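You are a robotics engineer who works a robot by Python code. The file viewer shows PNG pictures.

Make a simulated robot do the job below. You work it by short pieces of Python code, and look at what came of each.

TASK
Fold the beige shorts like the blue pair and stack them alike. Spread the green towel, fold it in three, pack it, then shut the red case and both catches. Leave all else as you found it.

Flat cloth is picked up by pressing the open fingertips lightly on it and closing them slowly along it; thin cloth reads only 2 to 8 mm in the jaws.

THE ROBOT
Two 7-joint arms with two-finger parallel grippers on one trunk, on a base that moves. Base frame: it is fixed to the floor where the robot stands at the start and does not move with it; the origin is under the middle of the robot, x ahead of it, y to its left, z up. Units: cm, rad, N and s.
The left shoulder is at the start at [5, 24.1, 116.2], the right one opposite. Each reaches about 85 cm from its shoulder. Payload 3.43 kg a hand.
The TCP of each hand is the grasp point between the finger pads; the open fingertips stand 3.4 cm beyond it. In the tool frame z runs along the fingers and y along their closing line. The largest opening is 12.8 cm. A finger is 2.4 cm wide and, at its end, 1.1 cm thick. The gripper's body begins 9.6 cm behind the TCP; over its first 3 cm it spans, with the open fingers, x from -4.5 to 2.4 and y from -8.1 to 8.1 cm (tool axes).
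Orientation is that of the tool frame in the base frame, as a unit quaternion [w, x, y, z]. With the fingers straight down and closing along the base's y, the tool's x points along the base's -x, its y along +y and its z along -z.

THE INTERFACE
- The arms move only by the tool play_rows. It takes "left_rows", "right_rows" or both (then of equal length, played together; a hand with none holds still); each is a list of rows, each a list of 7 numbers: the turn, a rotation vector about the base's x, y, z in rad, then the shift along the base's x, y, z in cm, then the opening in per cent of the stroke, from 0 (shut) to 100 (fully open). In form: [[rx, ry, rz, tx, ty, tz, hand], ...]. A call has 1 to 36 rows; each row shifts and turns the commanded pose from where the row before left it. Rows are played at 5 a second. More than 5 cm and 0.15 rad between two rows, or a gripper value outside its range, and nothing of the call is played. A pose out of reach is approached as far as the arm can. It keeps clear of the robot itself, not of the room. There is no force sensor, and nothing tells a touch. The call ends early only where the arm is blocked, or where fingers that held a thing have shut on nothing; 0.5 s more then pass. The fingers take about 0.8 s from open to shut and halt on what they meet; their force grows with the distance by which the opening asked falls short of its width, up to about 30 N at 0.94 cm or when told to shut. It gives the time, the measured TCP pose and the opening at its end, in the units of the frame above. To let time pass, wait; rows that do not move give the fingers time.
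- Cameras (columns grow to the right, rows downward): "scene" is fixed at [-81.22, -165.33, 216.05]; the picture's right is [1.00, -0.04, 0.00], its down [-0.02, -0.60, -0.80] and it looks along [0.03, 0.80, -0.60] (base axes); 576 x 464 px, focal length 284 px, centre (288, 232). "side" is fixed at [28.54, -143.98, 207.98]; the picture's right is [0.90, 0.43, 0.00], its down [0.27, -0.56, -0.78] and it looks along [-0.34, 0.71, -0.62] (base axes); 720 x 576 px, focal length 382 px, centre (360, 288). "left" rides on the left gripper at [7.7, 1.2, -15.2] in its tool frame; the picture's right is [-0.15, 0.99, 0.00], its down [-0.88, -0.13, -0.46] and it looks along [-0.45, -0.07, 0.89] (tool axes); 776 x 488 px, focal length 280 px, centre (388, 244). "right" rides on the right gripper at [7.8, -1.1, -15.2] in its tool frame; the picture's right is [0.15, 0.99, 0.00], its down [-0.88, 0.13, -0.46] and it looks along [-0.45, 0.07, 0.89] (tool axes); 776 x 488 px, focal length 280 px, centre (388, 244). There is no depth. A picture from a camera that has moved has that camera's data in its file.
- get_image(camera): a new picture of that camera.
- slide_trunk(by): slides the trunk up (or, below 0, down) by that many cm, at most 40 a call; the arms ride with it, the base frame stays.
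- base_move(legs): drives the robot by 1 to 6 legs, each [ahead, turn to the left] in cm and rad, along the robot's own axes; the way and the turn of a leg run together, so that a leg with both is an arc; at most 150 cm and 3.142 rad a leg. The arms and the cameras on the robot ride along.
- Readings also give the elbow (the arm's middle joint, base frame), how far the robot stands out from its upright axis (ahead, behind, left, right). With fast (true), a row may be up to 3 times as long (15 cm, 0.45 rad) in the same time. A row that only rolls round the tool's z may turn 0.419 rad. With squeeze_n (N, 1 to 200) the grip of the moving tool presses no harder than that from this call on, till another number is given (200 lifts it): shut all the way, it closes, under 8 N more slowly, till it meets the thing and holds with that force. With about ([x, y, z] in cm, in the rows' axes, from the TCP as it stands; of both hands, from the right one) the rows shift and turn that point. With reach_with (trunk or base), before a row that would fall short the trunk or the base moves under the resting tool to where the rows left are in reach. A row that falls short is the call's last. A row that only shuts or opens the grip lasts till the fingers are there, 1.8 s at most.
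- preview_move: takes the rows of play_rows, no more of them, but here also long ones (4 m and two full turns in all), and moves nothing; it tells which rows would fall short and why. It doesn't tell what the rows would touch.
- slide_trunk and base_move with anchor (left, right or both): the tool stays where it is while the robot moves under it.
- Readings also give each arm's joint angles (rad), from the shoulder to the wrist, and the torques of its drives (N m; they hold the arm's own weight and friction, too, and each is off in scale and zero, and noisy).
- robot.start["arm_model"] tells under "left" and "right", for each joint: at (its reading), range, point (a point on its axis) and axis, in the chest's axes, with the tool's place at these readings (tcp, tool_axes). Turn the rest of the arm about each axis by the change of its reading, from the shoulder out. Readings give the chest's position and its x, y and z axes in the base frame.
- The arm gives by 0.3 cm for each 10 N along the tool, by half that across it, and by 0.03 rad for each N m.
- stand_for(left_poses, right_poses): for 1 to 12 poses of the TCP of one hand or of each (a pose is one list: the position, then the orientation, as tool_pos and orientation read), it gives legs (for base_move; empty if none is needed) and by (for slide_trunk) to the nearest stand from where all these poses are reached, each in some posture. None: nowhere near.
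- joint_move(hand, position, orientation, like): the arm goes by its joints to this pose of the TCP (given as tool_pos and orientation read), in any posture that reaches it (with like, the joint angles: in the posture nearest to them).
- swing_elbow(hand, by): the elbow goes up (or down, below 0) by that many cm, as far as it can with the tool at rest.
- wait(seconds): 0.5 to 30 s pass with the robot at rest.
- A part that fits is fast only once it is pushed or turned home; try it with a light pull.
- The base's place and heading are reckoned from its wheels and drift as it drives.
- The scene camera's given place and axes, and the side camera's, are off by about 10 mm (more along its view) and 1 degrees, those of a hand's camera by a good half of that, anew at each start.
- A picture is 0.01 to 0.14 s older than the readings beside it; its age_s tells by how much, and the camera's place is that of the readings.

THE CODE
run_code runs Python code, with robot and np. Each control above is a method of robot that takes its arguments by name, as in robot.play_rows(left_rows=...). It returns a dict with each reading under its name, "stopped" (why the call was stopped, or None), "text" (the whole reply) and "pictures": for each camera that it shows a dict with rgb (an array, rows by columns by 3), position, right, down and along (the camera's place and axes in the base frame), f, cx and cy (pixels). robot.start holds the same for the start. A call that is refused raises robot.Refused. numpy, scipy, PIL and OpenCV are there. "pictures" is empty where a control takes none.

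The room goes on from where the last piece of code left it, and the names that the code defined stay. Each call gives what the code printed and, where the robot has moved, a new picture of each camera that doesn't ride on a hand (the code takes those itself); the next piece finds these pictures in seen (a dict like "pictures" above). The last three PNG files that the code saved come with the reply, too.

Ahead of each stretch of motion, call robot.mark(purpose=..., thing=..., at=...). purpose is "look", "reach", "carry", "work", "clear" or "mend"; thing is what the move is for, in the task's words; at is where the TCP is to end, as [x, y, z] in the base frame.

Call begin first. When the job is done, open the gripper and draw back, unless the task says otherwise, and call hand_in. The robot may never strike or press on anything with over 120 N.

Request:
begin()

```text
The code runs in /workdir/runs/start0.
clock: 0.0
left_tool_pos: [46.66, -0.1, 100.71]
left_orientation: [0.0, 0.0, 1.0, 0.001]
left_gripper_width: 12.8
left_joint angles: [1.616, 0.162, -1.374, 1.419, 1.585, -1.782, 1.262]
left_joint torques: [13.72, 0.71, 5.38, 0.62, 0.1, 0.26, -0.16]
left_elbow: [35.9, 27.2, 118.0]
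right_tool_pos: [35.0, -36.86, 100.44]
right_orientation: [0.002, 0.0, 1.0, 0.002]
right_gripper_width: 12.8
right_joint angles: [-0.22, 1.957, 0.293, 2.114, -1.218, 1.421, -2.525]
right_joint torques: [7.72, 6.12, 3.78, -1.5, 0.05, 0.07, -0.18]
right_elbow: [9.5, -52.6, 127.7]
trunk travel left (down, up): [-33.4, 6.8]
robot x, y, heading: [-0.18, 0.17, 0.002]
stands out: [51.0, 28.0, 34.0, 60.0]
chest position: [0.0, 0.0, 116.23]
chest axes: [[1.0, 0.0, 0.0], [0.0, 1.0, 0.0], [0.0, 0.0, 1.0]]
at 0 s; pictures: scene, side
```

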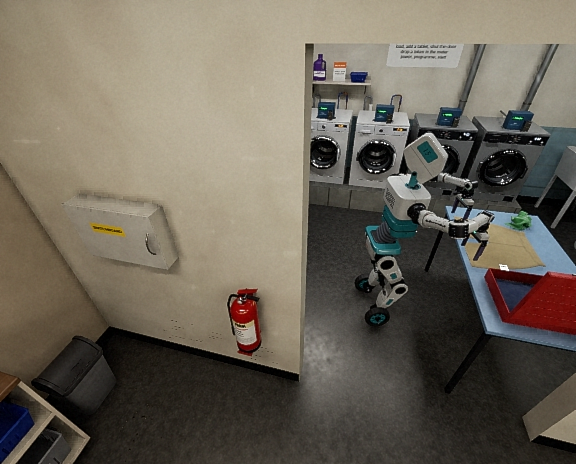

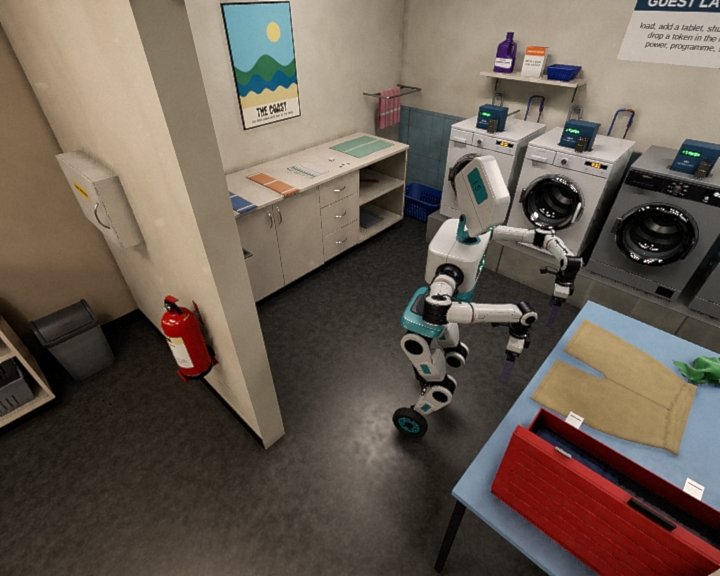

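```python
from PIL import Image
import os
print(os.getcwd())
print({k:v for k,v in robot.start.items() if k not in ('pictures','text')})
def save(p,name,scale=1,box=None):
    im=Image.fromarray(np.asarray(p['rgb']).astype('uint8'))
    if box: im=im.crop(box)
    if scale!=1: im=im.resize((int(im.width*scale),int(im.height*scale)),Image.LANCZOS)
    im.save(name)
L=robot.get_image(camera='left'); R=robot.get_image(camera='right')
print(L.keys())
L0=L['pictures']['left'];R0=R['pictures']['right']
save(L0,'l0.png',1.5);save(R0,'r0.png',1.5)
S0=robot.start['pictures']['scene']; D0=robot.start['pictures']['side']
save(S0,'s0.png',6,(426,180,576,360))
for p in (L0,R0,S0,D0): print({k:v for k,v in p.items() if k!='rgb'})
```

```text
/workdir/runs/start0
{'stopped': None, 'clock': 0.0, 'left_tool_pos': [46.66, -0.1, 100.71], 'left_orientation': [0.0, 0.0, 1.0, 0.001], 'left_gripper_width': 12.8, 'left_joint angles': [1.616, 0.162, -1.374, 1.419, 1.585, -1.782, 1.262], 'left_joint torques': [13.72, 0.71, 5.38, 0.62, 0.1, 0.26, -0.16], 'left_elbow': [35.9, 27.2, 118.0], 'right_tool_pos': [35.0, -36.86, 100.44], 'right_orientation': [0.002, 0.0, 1.0, 0.002], 'right_gripper_width': 12.8, 'right_joint angles': [-0.22, 1.957, 0.293, 2.114, -1.218, 1.421, -2.525], 'right_joint torques': [7.72, 6.12, 3.78, -1.5, 0.05, 0.07, -0.18], 'right_elbow': [9.5, -52.6, 127.7], 'trunk travel left (down, up)': [-33.4, 6.8], 'robot x, y, heading': [-0.18, 0.17, 0.002], 'stands out': [51.0, 28.0, 34.0, 60.0], 'chest position': [0.0, 0.0, 116.23], 'chest axes': [[1.0, 0.0, 0.0], [0.0, 1.0, 0.0], [0.0, 0.0, 1.0]], 'arm_model': {'left': {'at': [1.61687, 0.16319, -1.3734, 1.41913, 1.58563, -1.78146, 1.26222], 'range': [[-1.15192, 2.96706], [-0.40143, 2.56563], [-2.56563, 2.56563], [0.03491, 2.51327],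 [-2.86234, 2.86234], [-2.00713, 2.00713], [-3.00197, 3.00197]], 'point': [[5.0, 17.67, 0.0], [5.0, 24.11, 0.0], [14.17, 25.63, 0.42], [35.86, 27.21, 1.82], [40.61, 18.88, 3.84], [46.67, -0.13, 8.08], [46.67, -0.12, 2.58]], 'axis': [[0.0, -1.0, 0.0], [-0.0461, 0.0, 0.9989], [-0.9857, -0.1624, -0.0455], [0.077, -0.1936, -0.9781], [-0.2972, 0.9319, -0.2078], [-0.9527, -0.3038, 0.0002], [0.0006, -0.0011, 1.0]], 'slides': [False, False, False, False, False, False, False], 'tcp': [46.66, -0.1, -15.52], 'tool_axes': [[-1.0, -0.0001, 0.0006], [-0.0001, 1.0, 0.0011], [-0.0006, 0.0011, -1.0]]}, 'right': {'at': [-0.21939, 1.95651, 0.29252, 2.11447, -1.21824, 1.42017, -2.52549], 'range': [[-1.15192, 2.96706], [-0.40143, 2.56563], [-2.56563, 2.56563], [0.03491, 2.51327], [-2.86234, 2.86234], [-2.00713, 2.00713], [-3.00197, 3.00197]], 'point': [[5.0, -17.68, 0.0], [5.0, -24.12, 0.0], [5.76, -32.73, 3.41], [9.52, -52.62, 11.49], [18.44, -48.6, 10.78], [34.91, -36.93, 7.82], [34.93, -36.91, 2.32]], 'axis': [[0.0, -1.0, 0.0], [-0.976, 0.0, 0.2176], [0.0819, -0.9265, 0.3672], [-0.0884, 0.3602, 0.9287], [0.8073, 0.5721, -0.1451], [-0.5781, 0.8159, 0.0004], [0.0039, 0.0032, -1.0]], 'slides': [False, False, False, False, False, False, False], 'tcp': [35.0, -36.86, -15.78], 'tool_axes': [[-1.0, -0.0004, -0.0039], [-0.0004, 1.0, 0.0032], [0.0039, 0.0032, -1.0]]}}}
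dict_keys(['stopped', 'text', 'taken', 'pictures'])
{'position': array([ 38.89,   1.11, 115.93]), 'right': array([0.1471, 0.9891, 0.0028]), 'down': array([ 0.8804, -0.1322,  0.4555]), 'along': array([ 0.4508, -0.0646, -0.8903]), 'f': 279.5, 'cx': 388.0, 'cy': 244.0, 'age_s': 0.042}
{'position': array([ 27.2 , -37.99, 115.56]), 'right': array([-0.146 ,  0.9893,  0.0042]), 'down': array([0.8785, 0.1277, 0.4604]), 'along': array([ 0.4549,  0.0709, -0.8877]), 'f': 279.5, 'cx': 388.0, 'cy': 244.0, 'age_s': 0.055}
{'position': array([ -81.22, -165.33,  216.05]), 'right': array([ 0.9993, -0.0364,  0.    ]), 'down': array([-0.0218, -0.5993, -0.8002]), 'along': array([ 0.0291,  0.7997, -0.5997]), 'f': 284.0, 'cx': 288.0, 'cy': 232.0, 'age_s': 0.037}
{'position': array([  28.54, -143.98,  207.98]), 'right': array([0.9022, 0.4313, 0.    ]), 'down': array([ 0.269 , -0.5627, -0.7817]), 'along': array([-0.3372,  0.7052, -0.6237]), 'f': 381.9, 'cx': 360.0, 'cy': 288.0, 'age_s': 0.043}
at 0 s; pictures: l0.png, r0.png, s0.png
```

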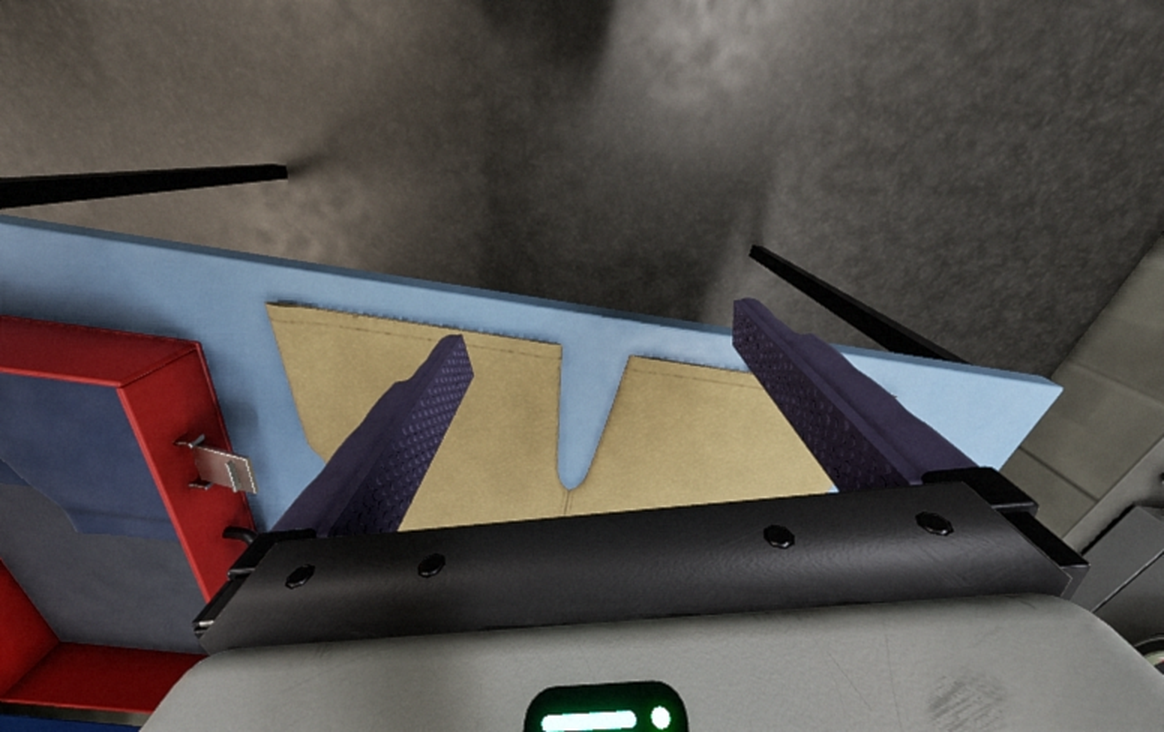

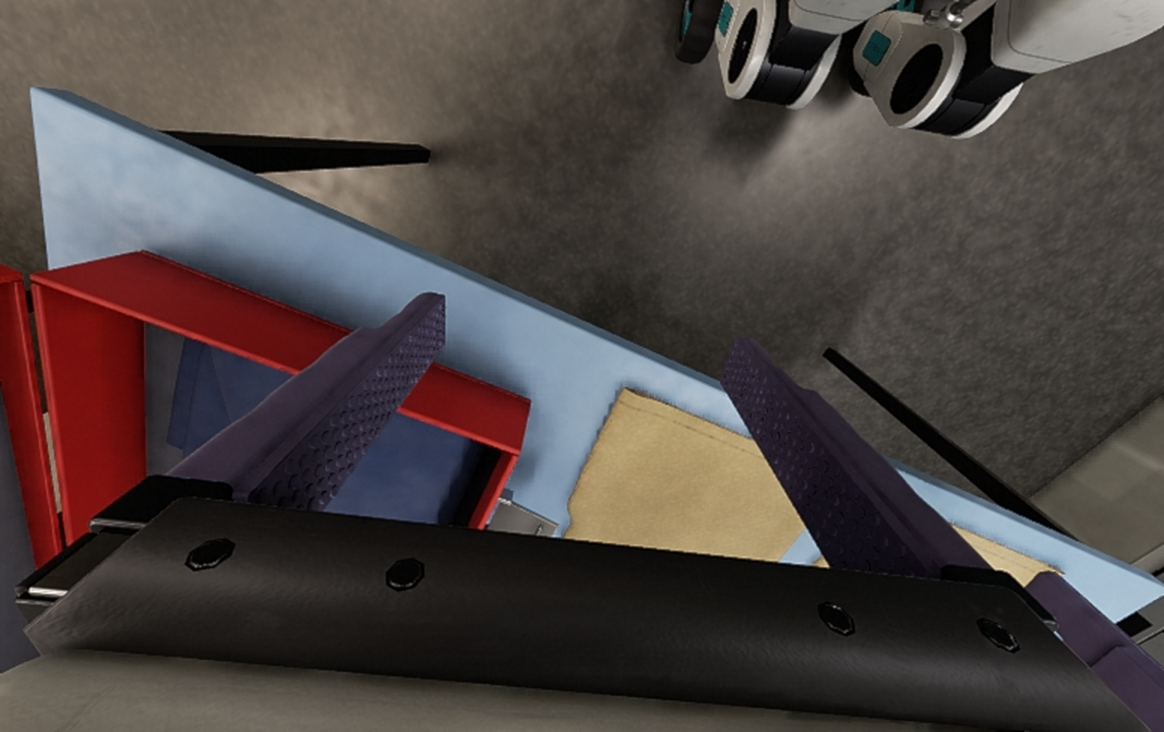

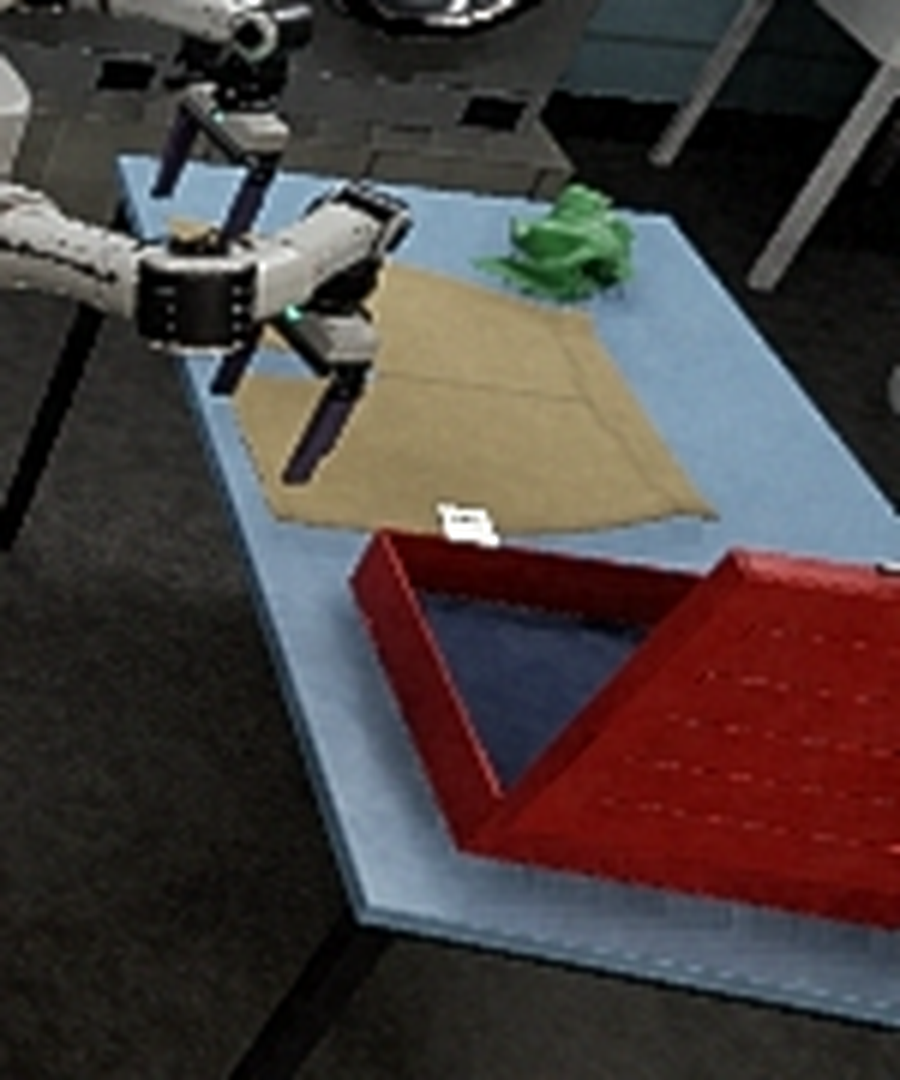

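```python
save(D0,'d0.png',4,(440,290,720,576))
def ray(p,u,v):
    d=np.array(p['along'])+np.array(p['right'])*(u-p['cx'])/p['f']+np.array(p['down'])*(v-p['cy'])/p['f']
    return np.array(p['position'],float),d/np.linalg.norm(d)
def onz(p,u,v,z):
    o,d=ray(p,u,v); return o+d*(z-o[2])/d[2]
def proj(p,X):
    d=np.array(X,float)-p['position']; z=d@p['along']
    return np.stack([p['cx']+p['f']*(d@p['right'])/z,p['cy']+p['f']*(d@p['down'])/z],-1)
def tri(*obs):
    A=np.zeros((3,3));b=np.zeros(3);rs=[]
    for p,u,v in obs:
        o,d=ray(p,u,v);M=np.eye(3)-np.outer(d,d);A+=M;b+=M@o;rs.append((o,M))
    X=np.linalg.solve(A,b)
    return X.round(2),[round(float(np.linalg.norm(M@(X-o))),2) for o,M in rs]
# shorts right hem corner
print(tri((L0,267/1.5,303/1.5),(R0,624/1.5,389/1.5)))
print('table near right', tri((R0,31/1.5,88/1.5),(S0,426+359/6,180+908/6),(D0,452,491)))
print('table near left', tri((L0,1063/1.5,387/1.5),(S0,426+118/6,180+157/6),(D0,589,301)))
print('case corner', tri((L0,120/1.5,387/1.5),(R0,519/1.5,453/1.5),(S0,426+383/6,180+530/6)))
print('case corner bottom', tri((L0,200/1.5,343/1.5),(R0,530/1.5,400/1.5)))
```

```text
(array([ 47.65, -30.2 ,  78.25]), [0.63, 0.63])
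table near right (array([ 30.31, -78.82,  78.56]), [1.13, 1.48, 1.86])
table near left (array([71.66, 51.73, 75.68]), [1.48, 2.79, 2.13])
case corner (array([ 51.1 , -39.08,  87.41]), [1.57, 0.84, 1.82])
case corner bottom (array([ 50.8 , -39.64,  77.46]), [0.68, 0.68])
at 0 s; pictures: d0.png
```

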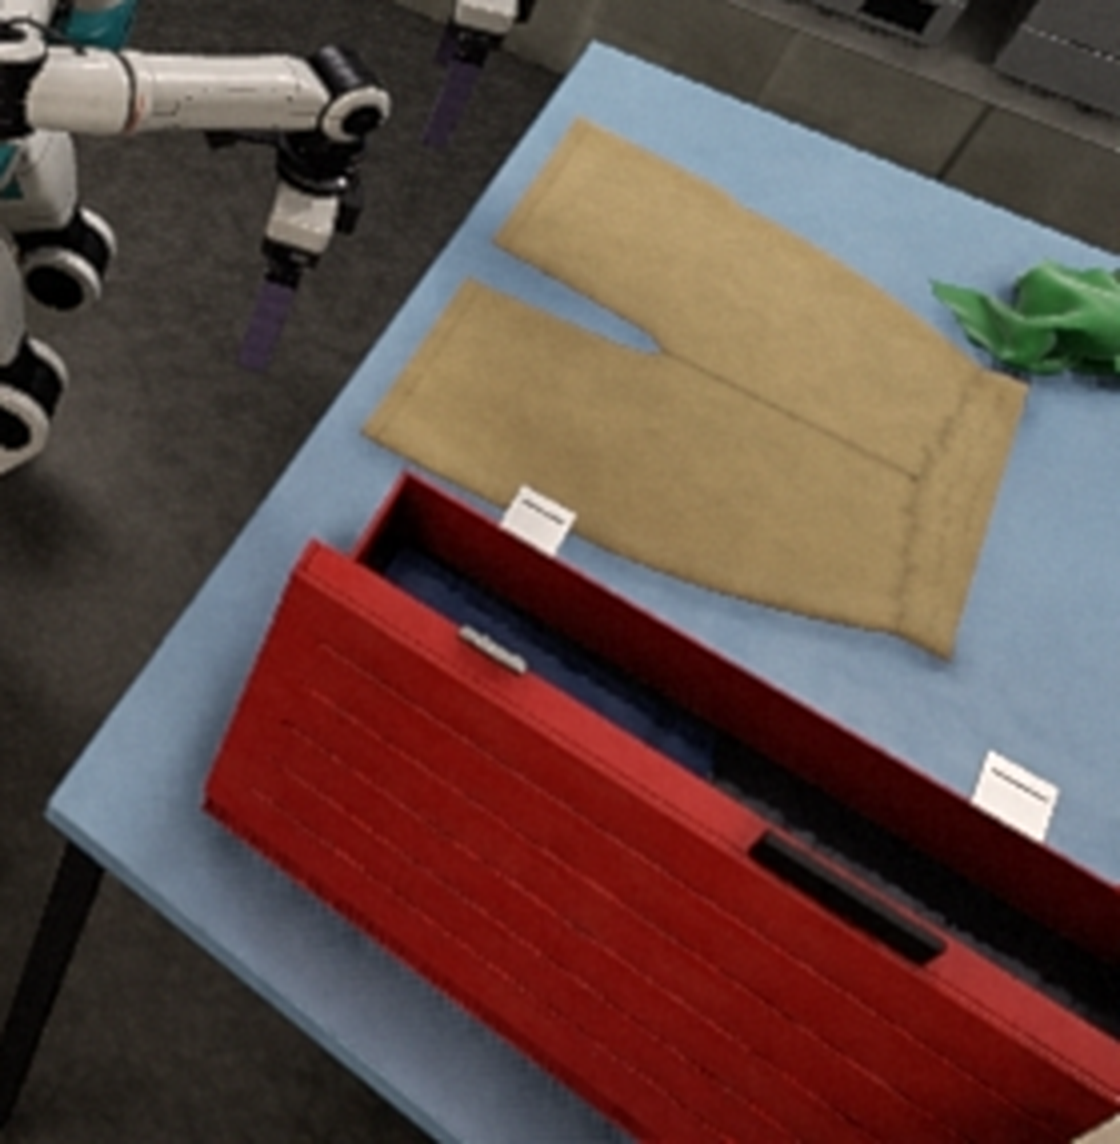

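```python
import cv2
def ortho(p,z,x0,x1,y0,y1,s=6,grid=10,T=None):
    # image: up=+x, left=+y
    H=int((x1-x0)*s);W=int((y1-y0)*s)
    xs=x1-(np.arange(H)+.5)/s; ys=y1-(np.arange(W)+.5)/s
    X,Y=np.meshgrid(xs,ys,indexing='ij')
    P=np.stack([X,Y,np.full_like(X,z)],-1)
    if T is not None: P=T(P)
    uv=proj(p,P).astype('float32')
    back=((P-p['position'])@p['along'])<=0
    uv[back]=-10
    im=cv2.remap(np.asarray(p['rgb']).astype('uint8'),uv[...,0],uv[...,1],cv2.INTER_CUBIC)
    im=np.ascontiguousarray(im)
    if grid:
        ov=im.copy()
        for x in np.arange(np.ceil(x0/grid)*grid,x1+.01,grid):
            r=int((x1-x)*s);cv2.line(ov,(0,r),(W,r),(255,255,0),1);cv2.putText(im,'%g'%x,(2,r-2),0,.4,(255,255,255),1);cv2.putText(ov,'%g'%x,(2,r-2),0,.4,(255,255,255),1)
        for y in np.arange(np.ceil(y0/grid)*grid,y1+.01,grid):
            c=int((y1-y)*s);cv2.line(ov,(c,0),(c,H),(255,255,0),1);cv2.putText(im,'%g'%y,(c+2,12),0,.4,(255,255,255),1);cv2.putText(ov,'%g'%y,(c+2,12),0,.4,(255,255,255),1)
        im=cv2.addWeighted(im,.65,ov,.35,0)
    return im
def sv(im,n): Image.fromarray(im).save(n)
sv(ortho(D0,76.5,20,160,-110,70),'o1.png')
sv(ortho(S0,76.5,20,160,-110,70),'o2.png')
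sv(np.vstack([ortho(L0,76.5,20,100,-110,70),ortho(R0,76.5,20,100,-110,70)]),'o3.png')
```

```text
at 0 s; pictures: o1.png, o2.png, o3.png
```

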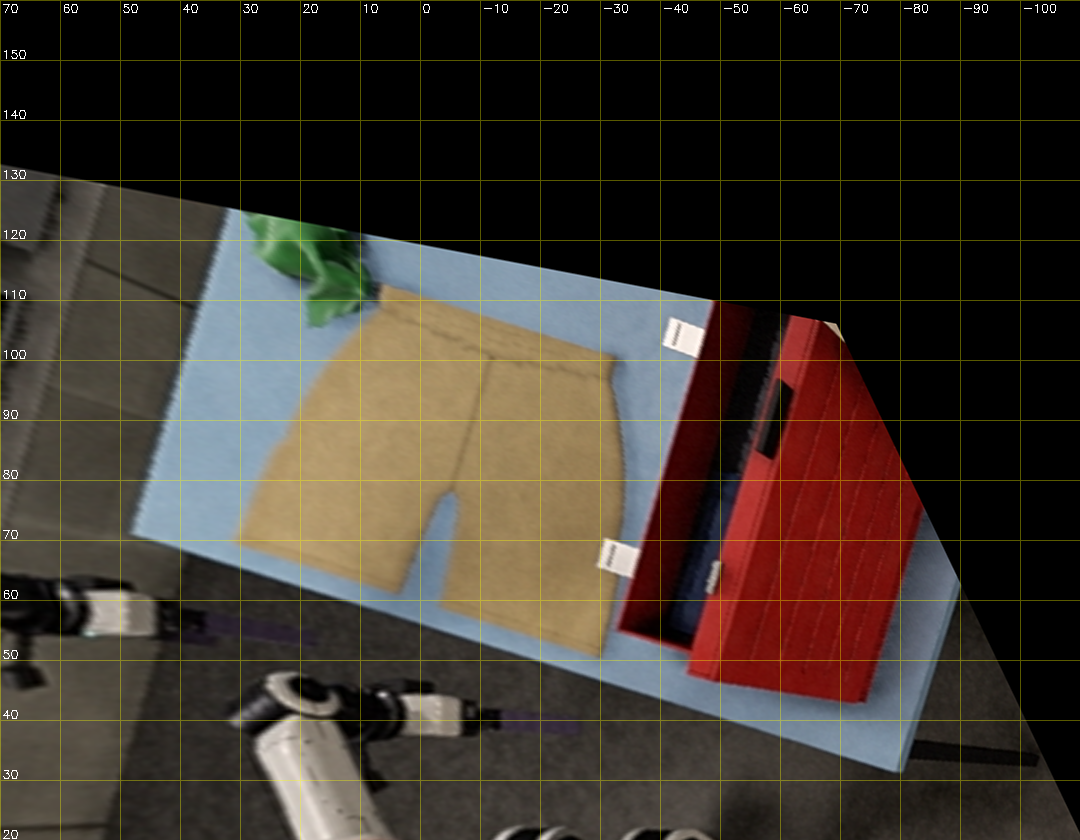

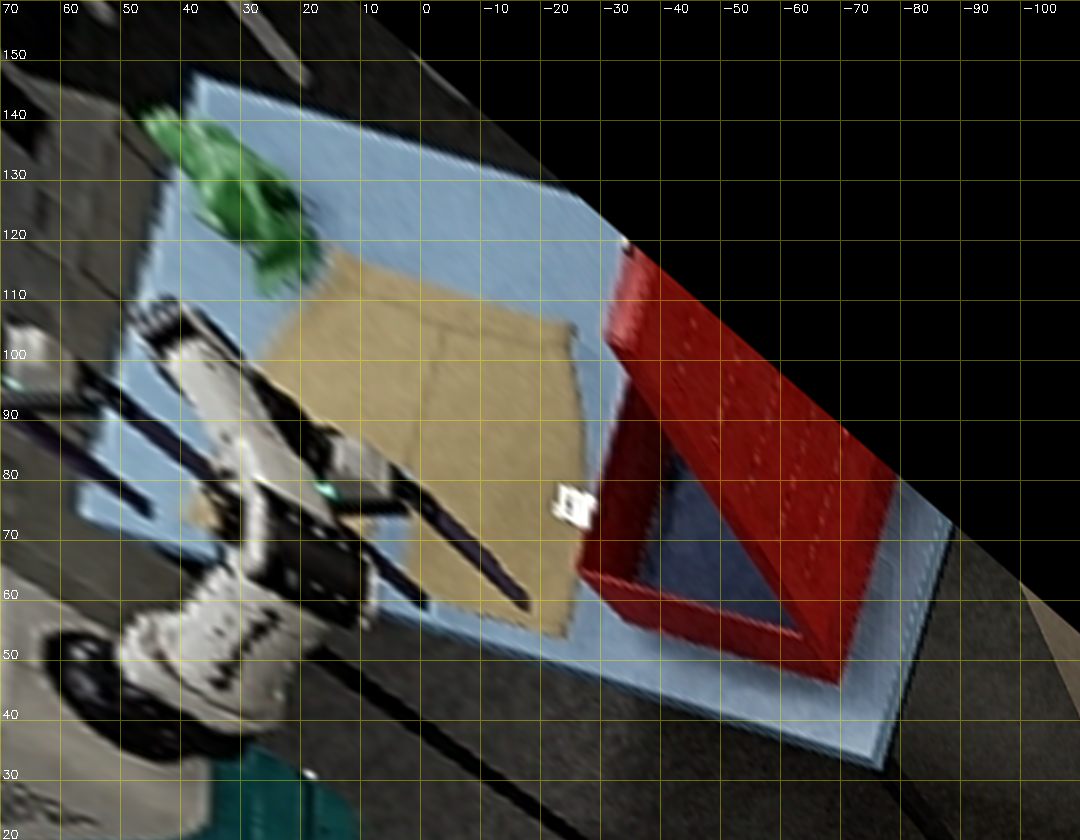

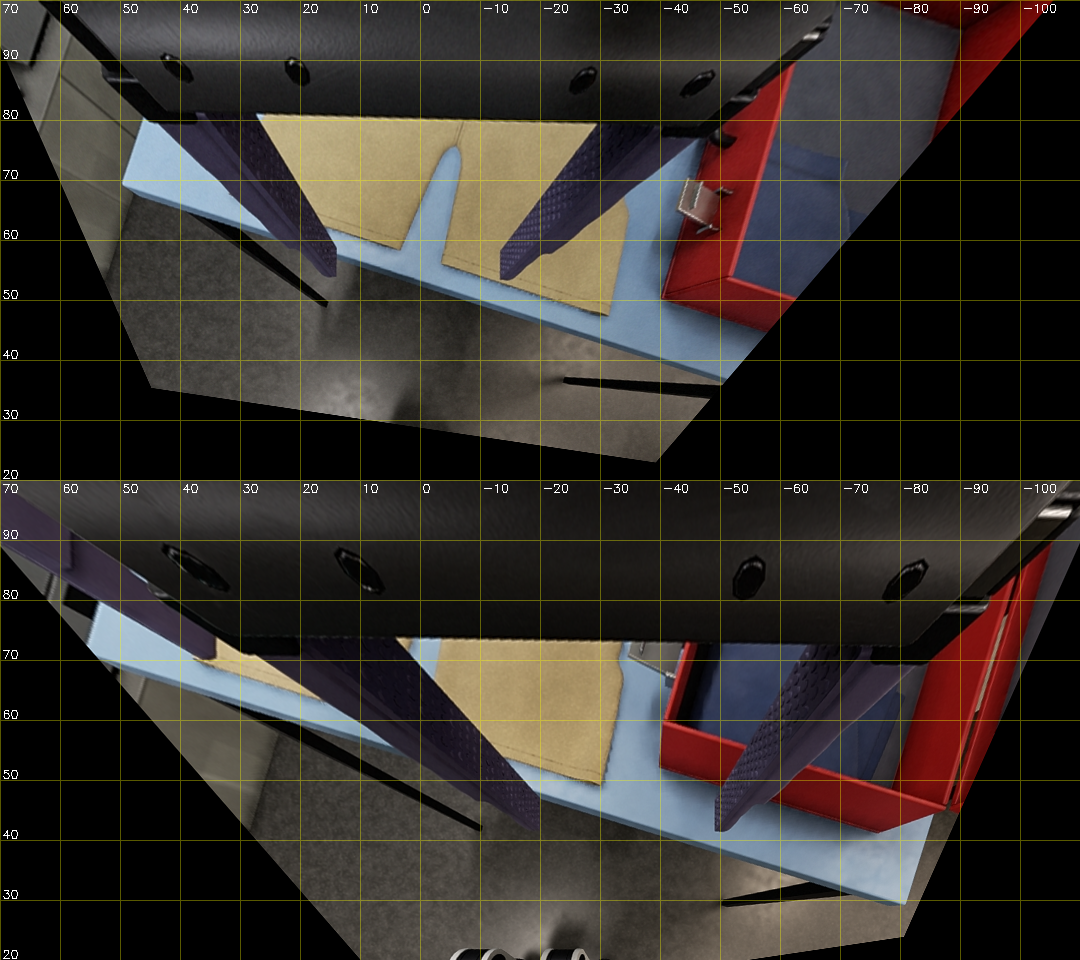

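```python
def enh(p,name,box,scale,gamma=0.6):
    a=np.asarray(p['rgb']).astype(float)[box[1]:box[3],box[0]:box[2]]/255
    a=(a**gamma*255).clip(0,255).astype('uint8')
    im=Image.fromarray(a);im=im.resize((int(im.width*scale),int(im.height*scale)),Image.BICUBIC);im.save(name)
enh(R0,'a.png',(60,180,380,370),4)
enh(L0,'b.png',(0,200,200,488),4)
enh(D0,'c.png',(370,140,610,450),4,0.8)
```

```text
at 0 s; pictures: a.png, b.png, c.png
```

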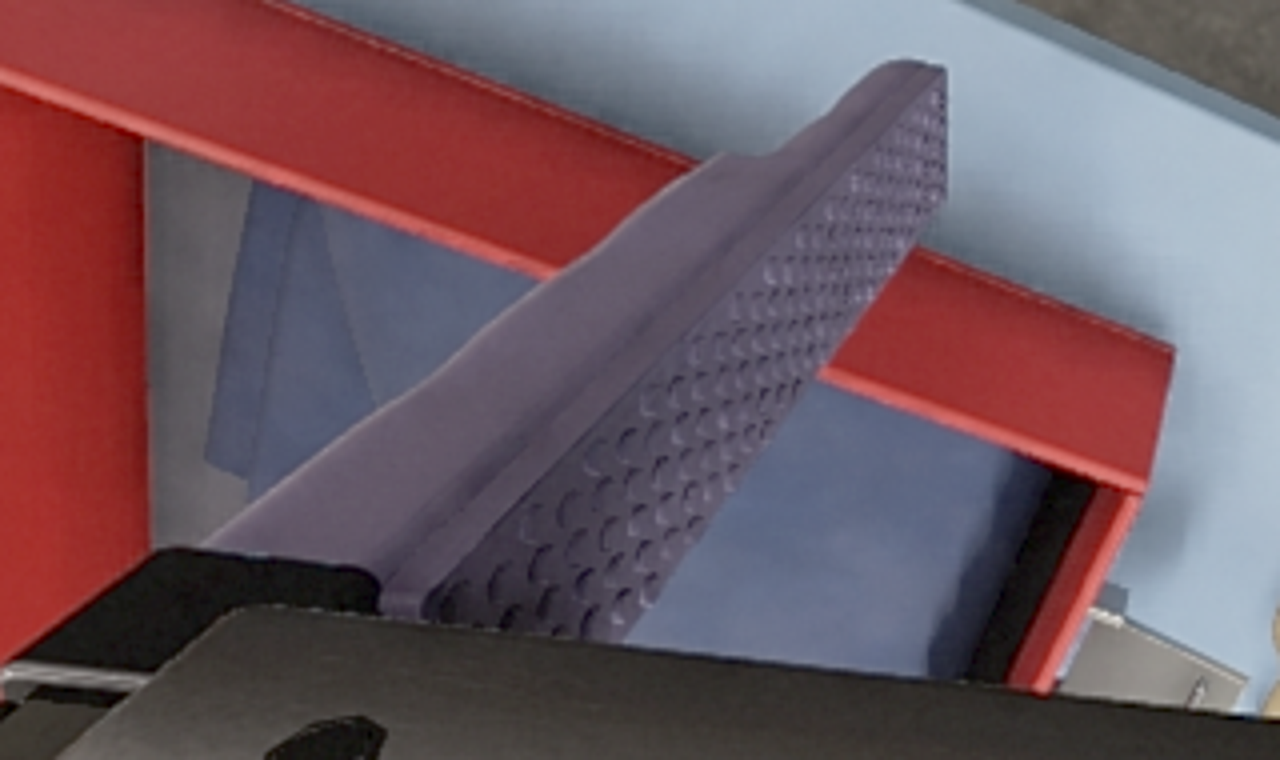

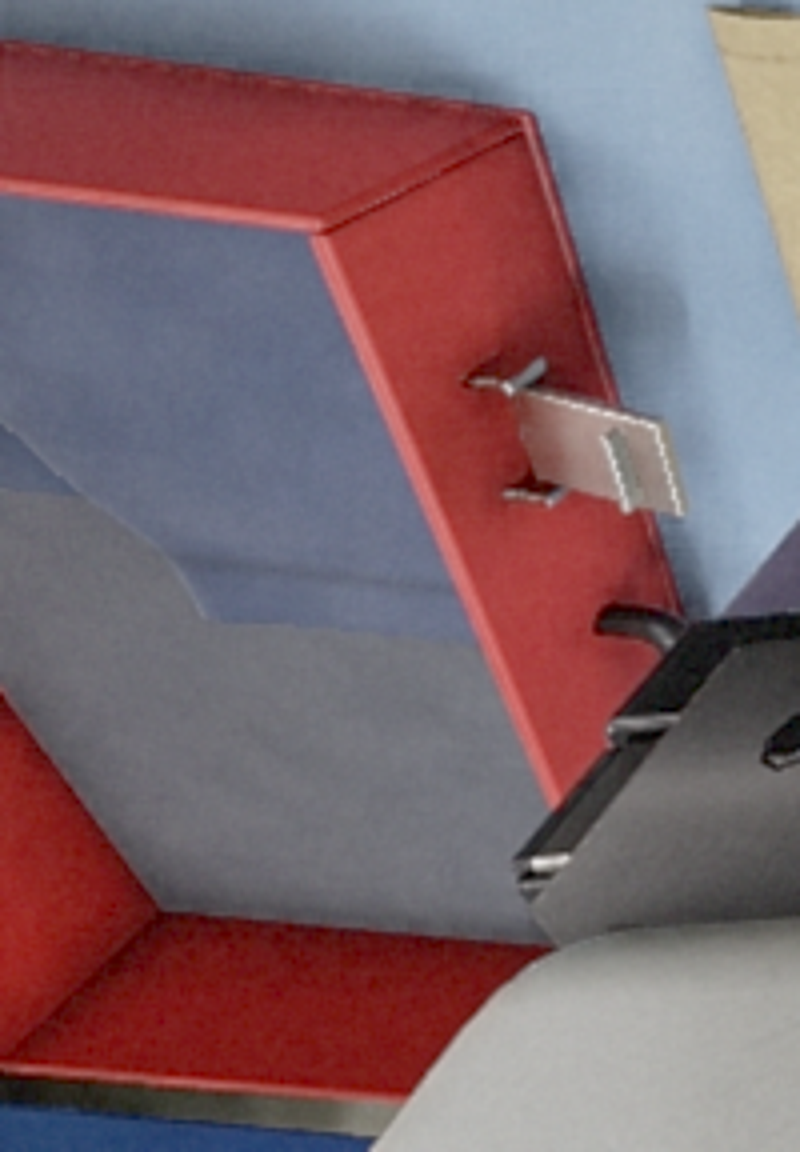

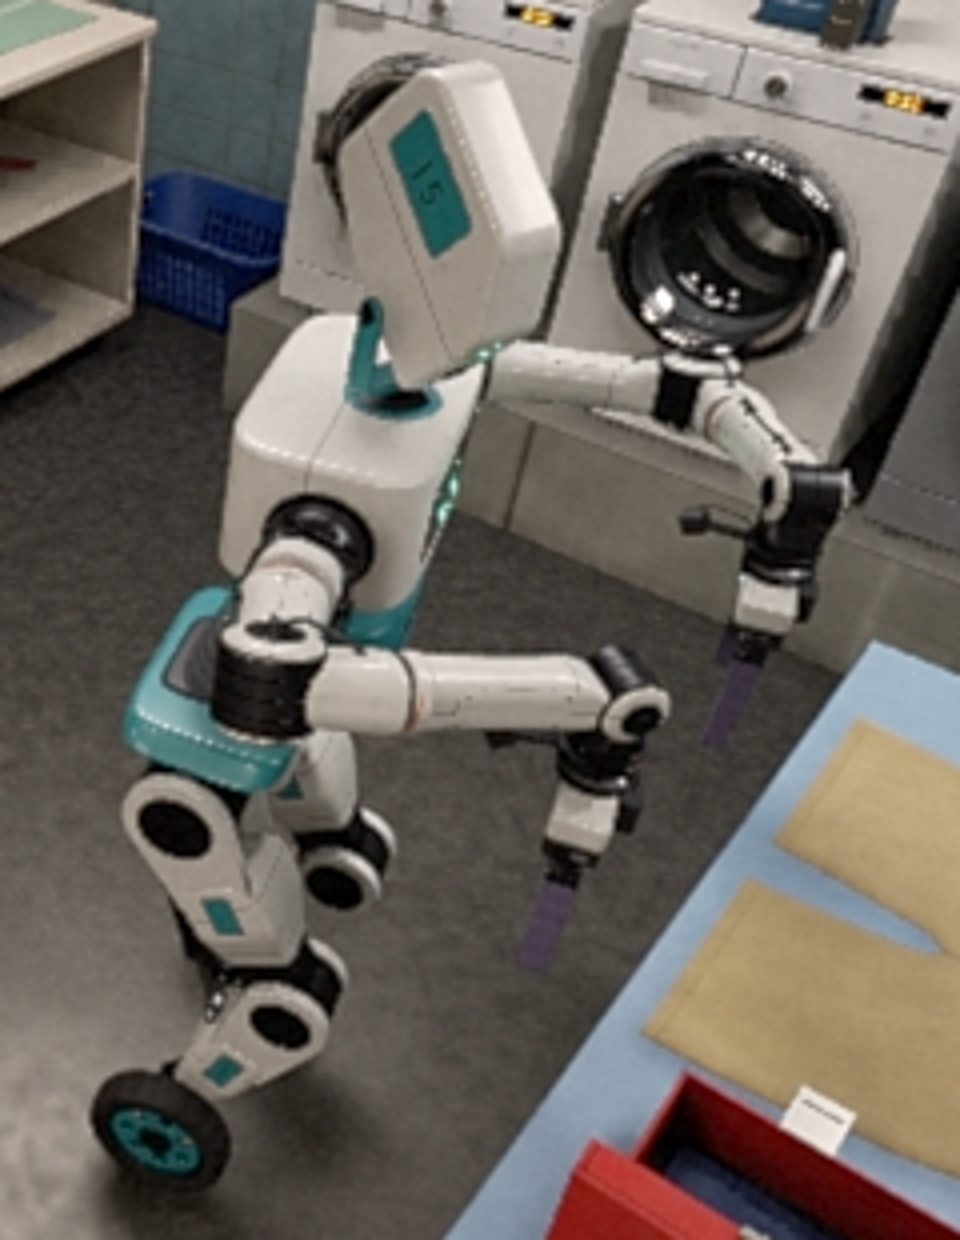

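```python
from scipy.spatial.transform import Rotation as Rot, Slerp
TH=-0.303
Rz=lambda a:Rot.from_rotvec([0,0,a])
def W(p): return Rz(TH).apply(np.array(p,float).reshape(-1,3)).reshape(np.shape(p))   # table->base
def Tb(p): return Rz(-TH).apply(np.array(p,float).reshape(-1,3)).reshape(np.shape(p))
def q2r(q): return Rot.from_quat([q[1],q[2],q[3],q[0]])
def r2q(r):
    q=r.as_quat();return [float(q[3]),float(q[0]),float(q[1]),float(q[2])]
DOWN=q2r([0,0,1,0])
def ori(yaw=0,tilt=0,roll=0,spin=0):
    # degrees, table frame: spin about the fingers, tilt fingers forward, roll fingers to the left, then yaw
    return Rz(TH+np.radians(yaw))*Rot.from_rotvec([np.radians(roll),0,0])*Rot.from_rotvec([0,-np.radians(tilt),0])*Rz(np.radians(spin))*DOWN
state=dict(robot.start)
def upd(r):
    for k,v in r.items():
        if k not in('pictures','text'): state[k]=v
    return r
def cur(h): return np.array(state[h+'_tool_pos'],float),q2r(state[h+'_orientation'])
grip={'left':100.,'right':100.}
def show(r=None):
    if r is not None and r.get('stopped'): print('STOPPED:',r['stopped'])
    for h in('left','right'):
        p,R=cur(h);print(h,'uvz',Tb(p).round(2),'z-axis',Tb(R.apply([0,0,1])).round(2),'y-axis',Tb(R.apply([0,1,0])).round(2),'w',state[h+'_gripper_width'],'elbow',Tb(state[h+'_elbow']).round(0),'q',np.round(state[h+'_joint angles'],2))
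    b=state['robot x, y, heading'];print('base uv',Tb([b[0],b[1],0])[:2].round(1),'hd',round(b[2]-TH,3),'chest z',state['chest position'][2],'t',state['clock'])
def seg(p0,R0,p1,R1,n,ease=True):
    out=[];rv=(R1*R0.inv()).as_rotvec()
    for i in range(1,n+1):
        t=i/n
        if ease: t=0.5*t+0.5*(3*t*t-2*t**3)
        out.append((p0+(p1-p0)*t,Rot.from_rotvec(rv*t)*R0))
    return out
def nsteps(p0,R0,p1,R1,vs=4.5,vr=0.135): return max(1,int(np.ceil(1.25*max(np.linalg.norm(p1-p0)/vs,(R1*R0.inv()).magnitude()/vr))))
def torows(p0,R0,poses,g):
    rows=[]
    if np.isscalar(g): g=[g]*len(poses)
    for (p,R),gi in zip(poses,g):
        rows.append([*map(float,(R*R0.inv()).as_rotvec()),*map(float,p-p0),float(gi)]);p0,R0=p,R
    return rows
def goto_rows(left=None,right=None,n=None,vs=4.5,vr=.135,gl=None,gr=None):
    tg={h:t for h,t in(('left',left),('right',right)) if t is not None}
    if n is None: n=max(nsteps(*cur(h),W(t[0]),t[1],vs,vr) for h,t in tg.items())
    kw={}
    for h,t in tg.items():
        g1={'left':gl,'right':gr}[h]; g1=grip[h] if g1 is None else g1
        kw[h+'_rows']=torows(*cur(h),seg(*cur(h),W(t[0]),t[1],n),np.linspace(grip[h],g1,n+1)[1:])
    return kw
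def play(kw,**k):
    r=upd(robot.play_rows(**kw,**k))
    for h in('left','right'):
        if h+'_rows' in kw: grip[h]=kw[h+'_rows'][-1][6]
    return r
def pic(c): return robot.get_image(camera=c)['pictures'][c]
def ot(p,z,u0,u1,v0,v1,s=6,grid=10): return ortho(p,z,u0,u1,v0,v1,s,grid,T=W)
kw=goto_rows(left=([60,26,108],ori(0,35)),right=([74,-36,107],ori(0,19)))
print(len(kw['left_rows']));print(robot.preview_move(**kw)['text'])
show()
# body
print('hip front', tri((D0,370+290/4,140+775/4),(S0,399,250)))
print('lid top corner', tri((D0,440+312/4,290+540/4),(S0,426+735/6,180+549/6)))
```

```text
9
every row is in reach
left uvz [ 44.56  13.83 100.71] z-axis [-0.  0. -1.] y-axis [-0.3   0.95  0.  ] w 12.8 elbow [ 26.  37. 118.] q [ 1.62  0.16 -1.37  1.42  1.58 -1.78  1.26]
right uvz [ 44.4  -24.74 100.44] z-axis [ 0.    0.01 -1.  ] y-axis [-0.3   0.95  0.  ] w 12.8 elbow [ 25. -47. 128.] q [-0.22  1.96  0.29  2.11 -1.22  1.42 -2.52]
base uv [-0.2  0.1] hd 0.305 chest z 116.23 t 0.0
hip front (array([ 7.97, -7.48, 76.43]), [1.73, 1.73])
lid top corner (array([ 40.88, -78.22, 123.24]), [1.5, 1.5])
at 0 s; pictures: scene, side
```

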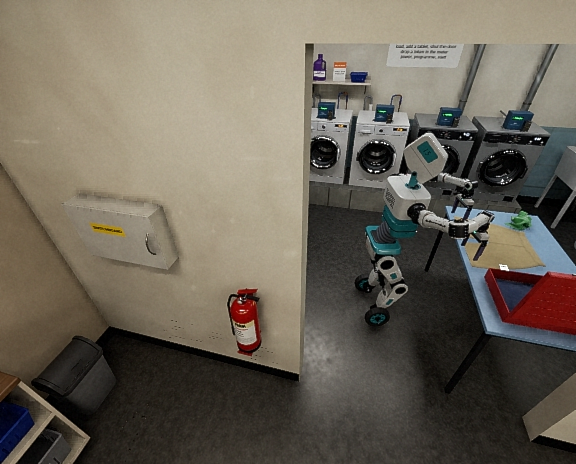

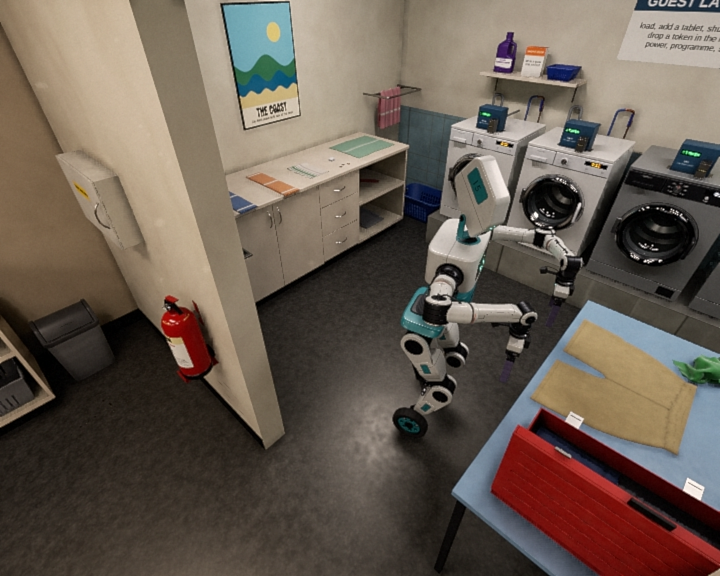

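```python
robot.mark(purpose='look',thing='blue pair',at=W([74,-36,107]).tolist())
r=play(kw);show(r)
L1=pic('left');R1=pic('right')
save(L1,'l.png',1.5);enh(R1,'r.png',(0,0,776,488),1.6,0.75)
sv((255*(ot(R1,80,55,105,-62,-16,s=20,grid=0)/255.)**.6).astype('uint8'),'o.png')
```

```text
left uvz [ 59.99  26.01 108.04] z-axis [ 0.57 -0.   -0.82] y-axis [-0.  1. -0.] w 12.8 elbow [ 23.  43. 120.] q [ 1.67  0.38 -1.36  1.35  1.23 -1.35  0.67]
right uvz [ 74.   -35.99 106.98] z-axis [ 0.33 -0.   -0.94] y-axis [ 0.  1. -0.] w 12.8 elbow [ 36. -38. 126.] q [-1.03  2.26  0.93  0.8  -1.24  1.33 -3.01]
base uv [-0.2  0.1] hd 0.305 chest z 116.18 t 2.4
at 2 s; pictures: scene, side, l.png, r.png, o.png
```

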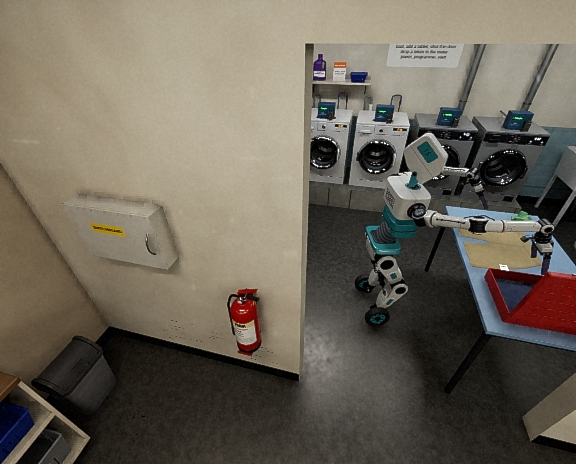

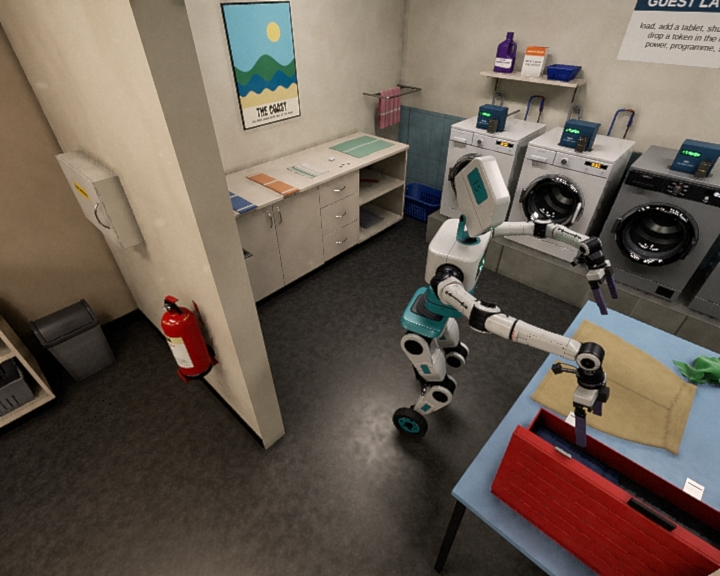

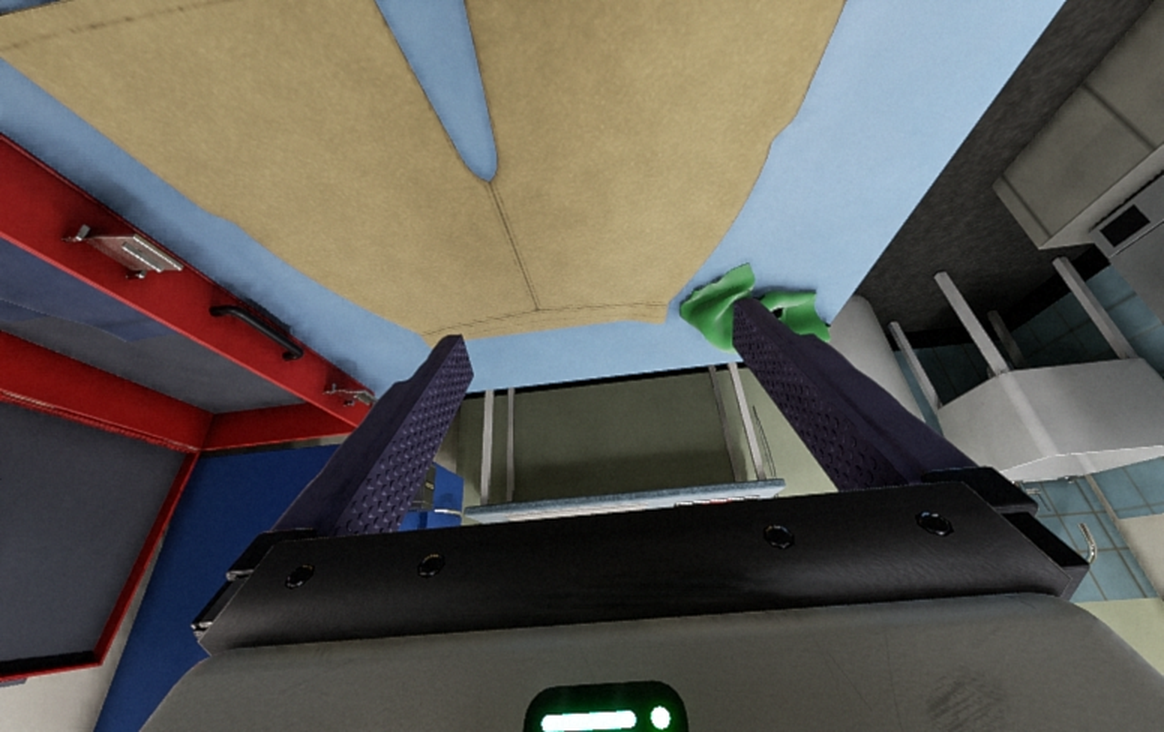

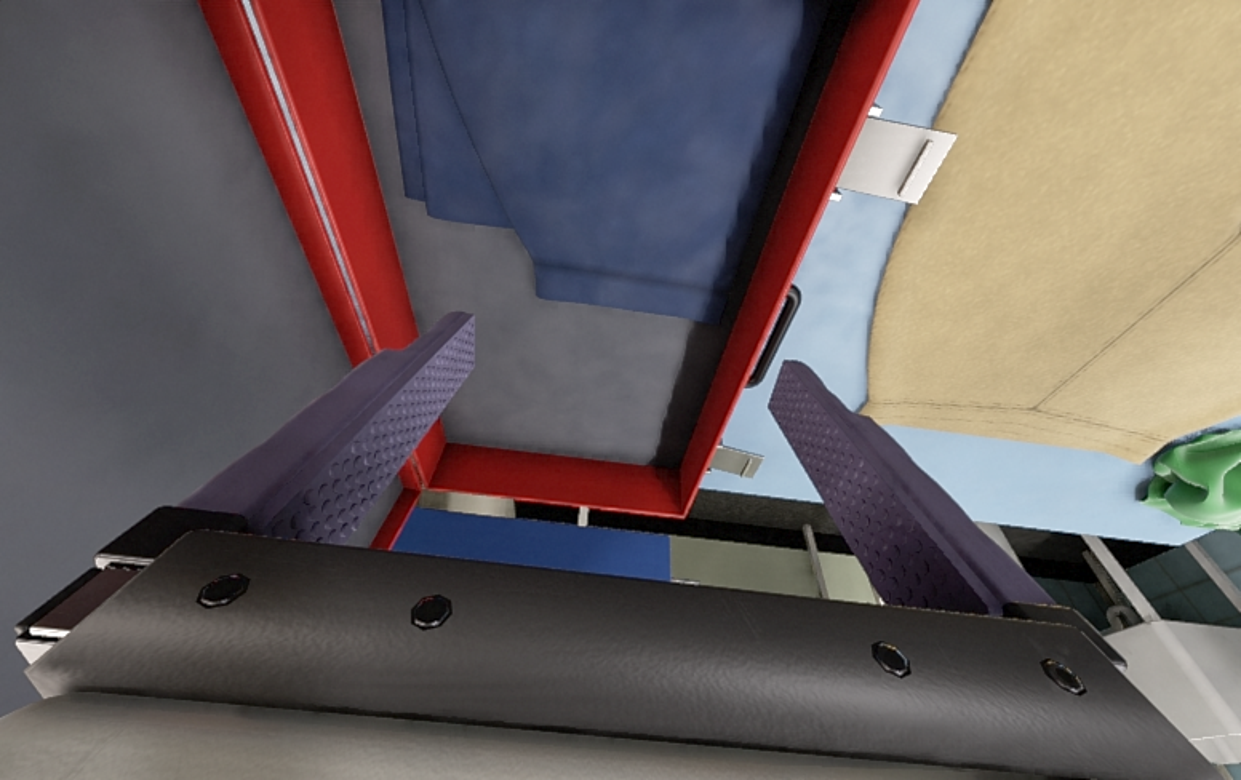

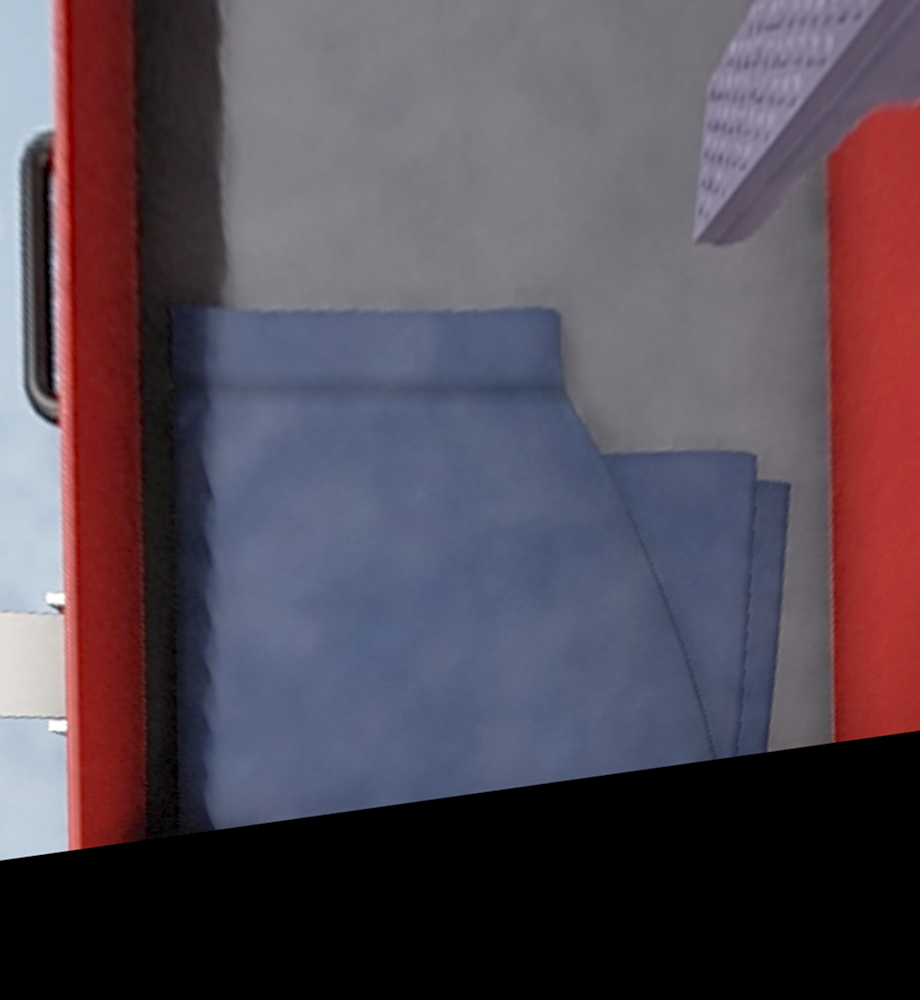

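```python
D1=seen['side'];S1=seen['scene']
def zoomsheet(items,name,r=14,s=9,cols=5,gam=.8):
    tiles=[]
    for lab,p,u,v in items:
        u0=int(round(u))-r;v0=int(round(v))-r
        a=np.asarray(p['rgb']).astype('uint8');a=cv2.copyMakeBorder(a,60,60,60,60,cv2.BORDER_CONSTANT)
        t=a[v0+60:v0+60+2*r,u0+60:u0+60+2*r];t=(255*(t/255.)**gam).astype('uint8')
        t=cv2.resize(t,None,fx=s,fy=s,interpolation=cv2.INTER_CUBIC)
        c=(int((u-u0)*s),int((v-v0)*s));cv2.drawMarker(t,c,(255,0,255),cv2.MARKER_CROSS,12,1)
        cv2.putText(t,'%s %.1f,%.1f'%(lab,u,v),(3,14),0,.45,(255,255,0),1);t[-1]=0;t[:,-1]=0
        tiles.append(t)
    while len(tiles)%cols: tiles.append(np.zeros_like(tiles[0]))
    sv(np.vstack([np.hstack(tiles[i:i+cols]) for i in range(0,len(tiles),cols)]),name)
P={'L0':L0,'L1':L1,'R0':R0,'R1':R1,'D0':D0,'S0':S0}
obs={
'crotch':{'L0':(570/1.5,489/1.5),'L1':(488/1.5,181/1.5),'D0':(440+663/4,290+351/4)},
'seamtop':{'L1':(538/1.5,309/1.5),'R1':(1036/1.6,408/1.6),'D0':(440+918/4,290+478/4),'S0':(426+585/6,180+399/6)},
'waistL':{'L1':(665/1.5,322/1.5),'R1':(1140/1.6,463/1.6),'D0':(440+1028/4,290+384/4),'S0':(426+590/6,180+316/6)},
'waistR':{'R1':(858/1.6,413/1.6),'D0':(440+950/4,290+659/4),'S0':(426+718/6,180+518/6)},
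'hemR':{'L0':(267/1.5,303/1.5),'R0':(624/1.5,389/1.5),'D0':(440+363/4,290+432/4),'S0':(426+279/6,180+518/6)},
'hemRi':{'L0':(561/1.5,345/1.5),'D0':(440+468/4,290+279/4)},
'hemLi':{'L0':(630/1.5,355/1.5),'D0':(440+495/4,290+241/4)},
'caseNL':{'L0':(120/1.5,387/1.5),'R0':(519/1.5,453/1.5),'D0':(440+406/4,290+471/4),'S0':(426+383/6,180+530/6)},
'caseNLb':{'L0':(200/1.5,343/1.5),'R0':(530/1.5,400/1.5),'S0':(426+351/6,180+580/6)},
'tabNR':{'R0':(31/1.5,88/1.5),'D0':(440+47/4,290+808/4),'S0':(426+359/6,180+908/6)},
'tabNL':{'L0':(1063/1.5,387/1.5),'D0':(440+595/4,290+41/4),'S0':(426+118/6,180+157/6)},
'catchA':{'L0':(172,206+0),'R1':(956/1.6,134/1.6),'D0':(440+524/4,290+485/4)},
'catchB':{'L0':(171,328.5),'L1':(182/1.5,268/1.5),'R1':(917/1.6,204/1.6),'D0':(440+576/4,290+514/4)},
'bluewaist':{'L0':(51,355),'R1':(537/1.6,297/1.6),'L1':(127/1.5,340/1.5)},
'bluehem':{'R0':(60+207/4,180+457/4),'R1':(405/1.6,197/1.6)},
'caseFRb':{'L0':(40,428),'R1':(447/1.6,443/1.6),'L1':(213/1.5,413/1.5)},
}
obs['catchA']['L0']=(166,305.5)
items=[(k+' '+c,P[c],*uv) for k,o in obs.items() for c,uv in o.items()]
zoomsheet(items[:25],'a.png');zoomsheet(items[25:],'b.png')
```

```text
at 2 s; pictures: a.png, b.png
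```

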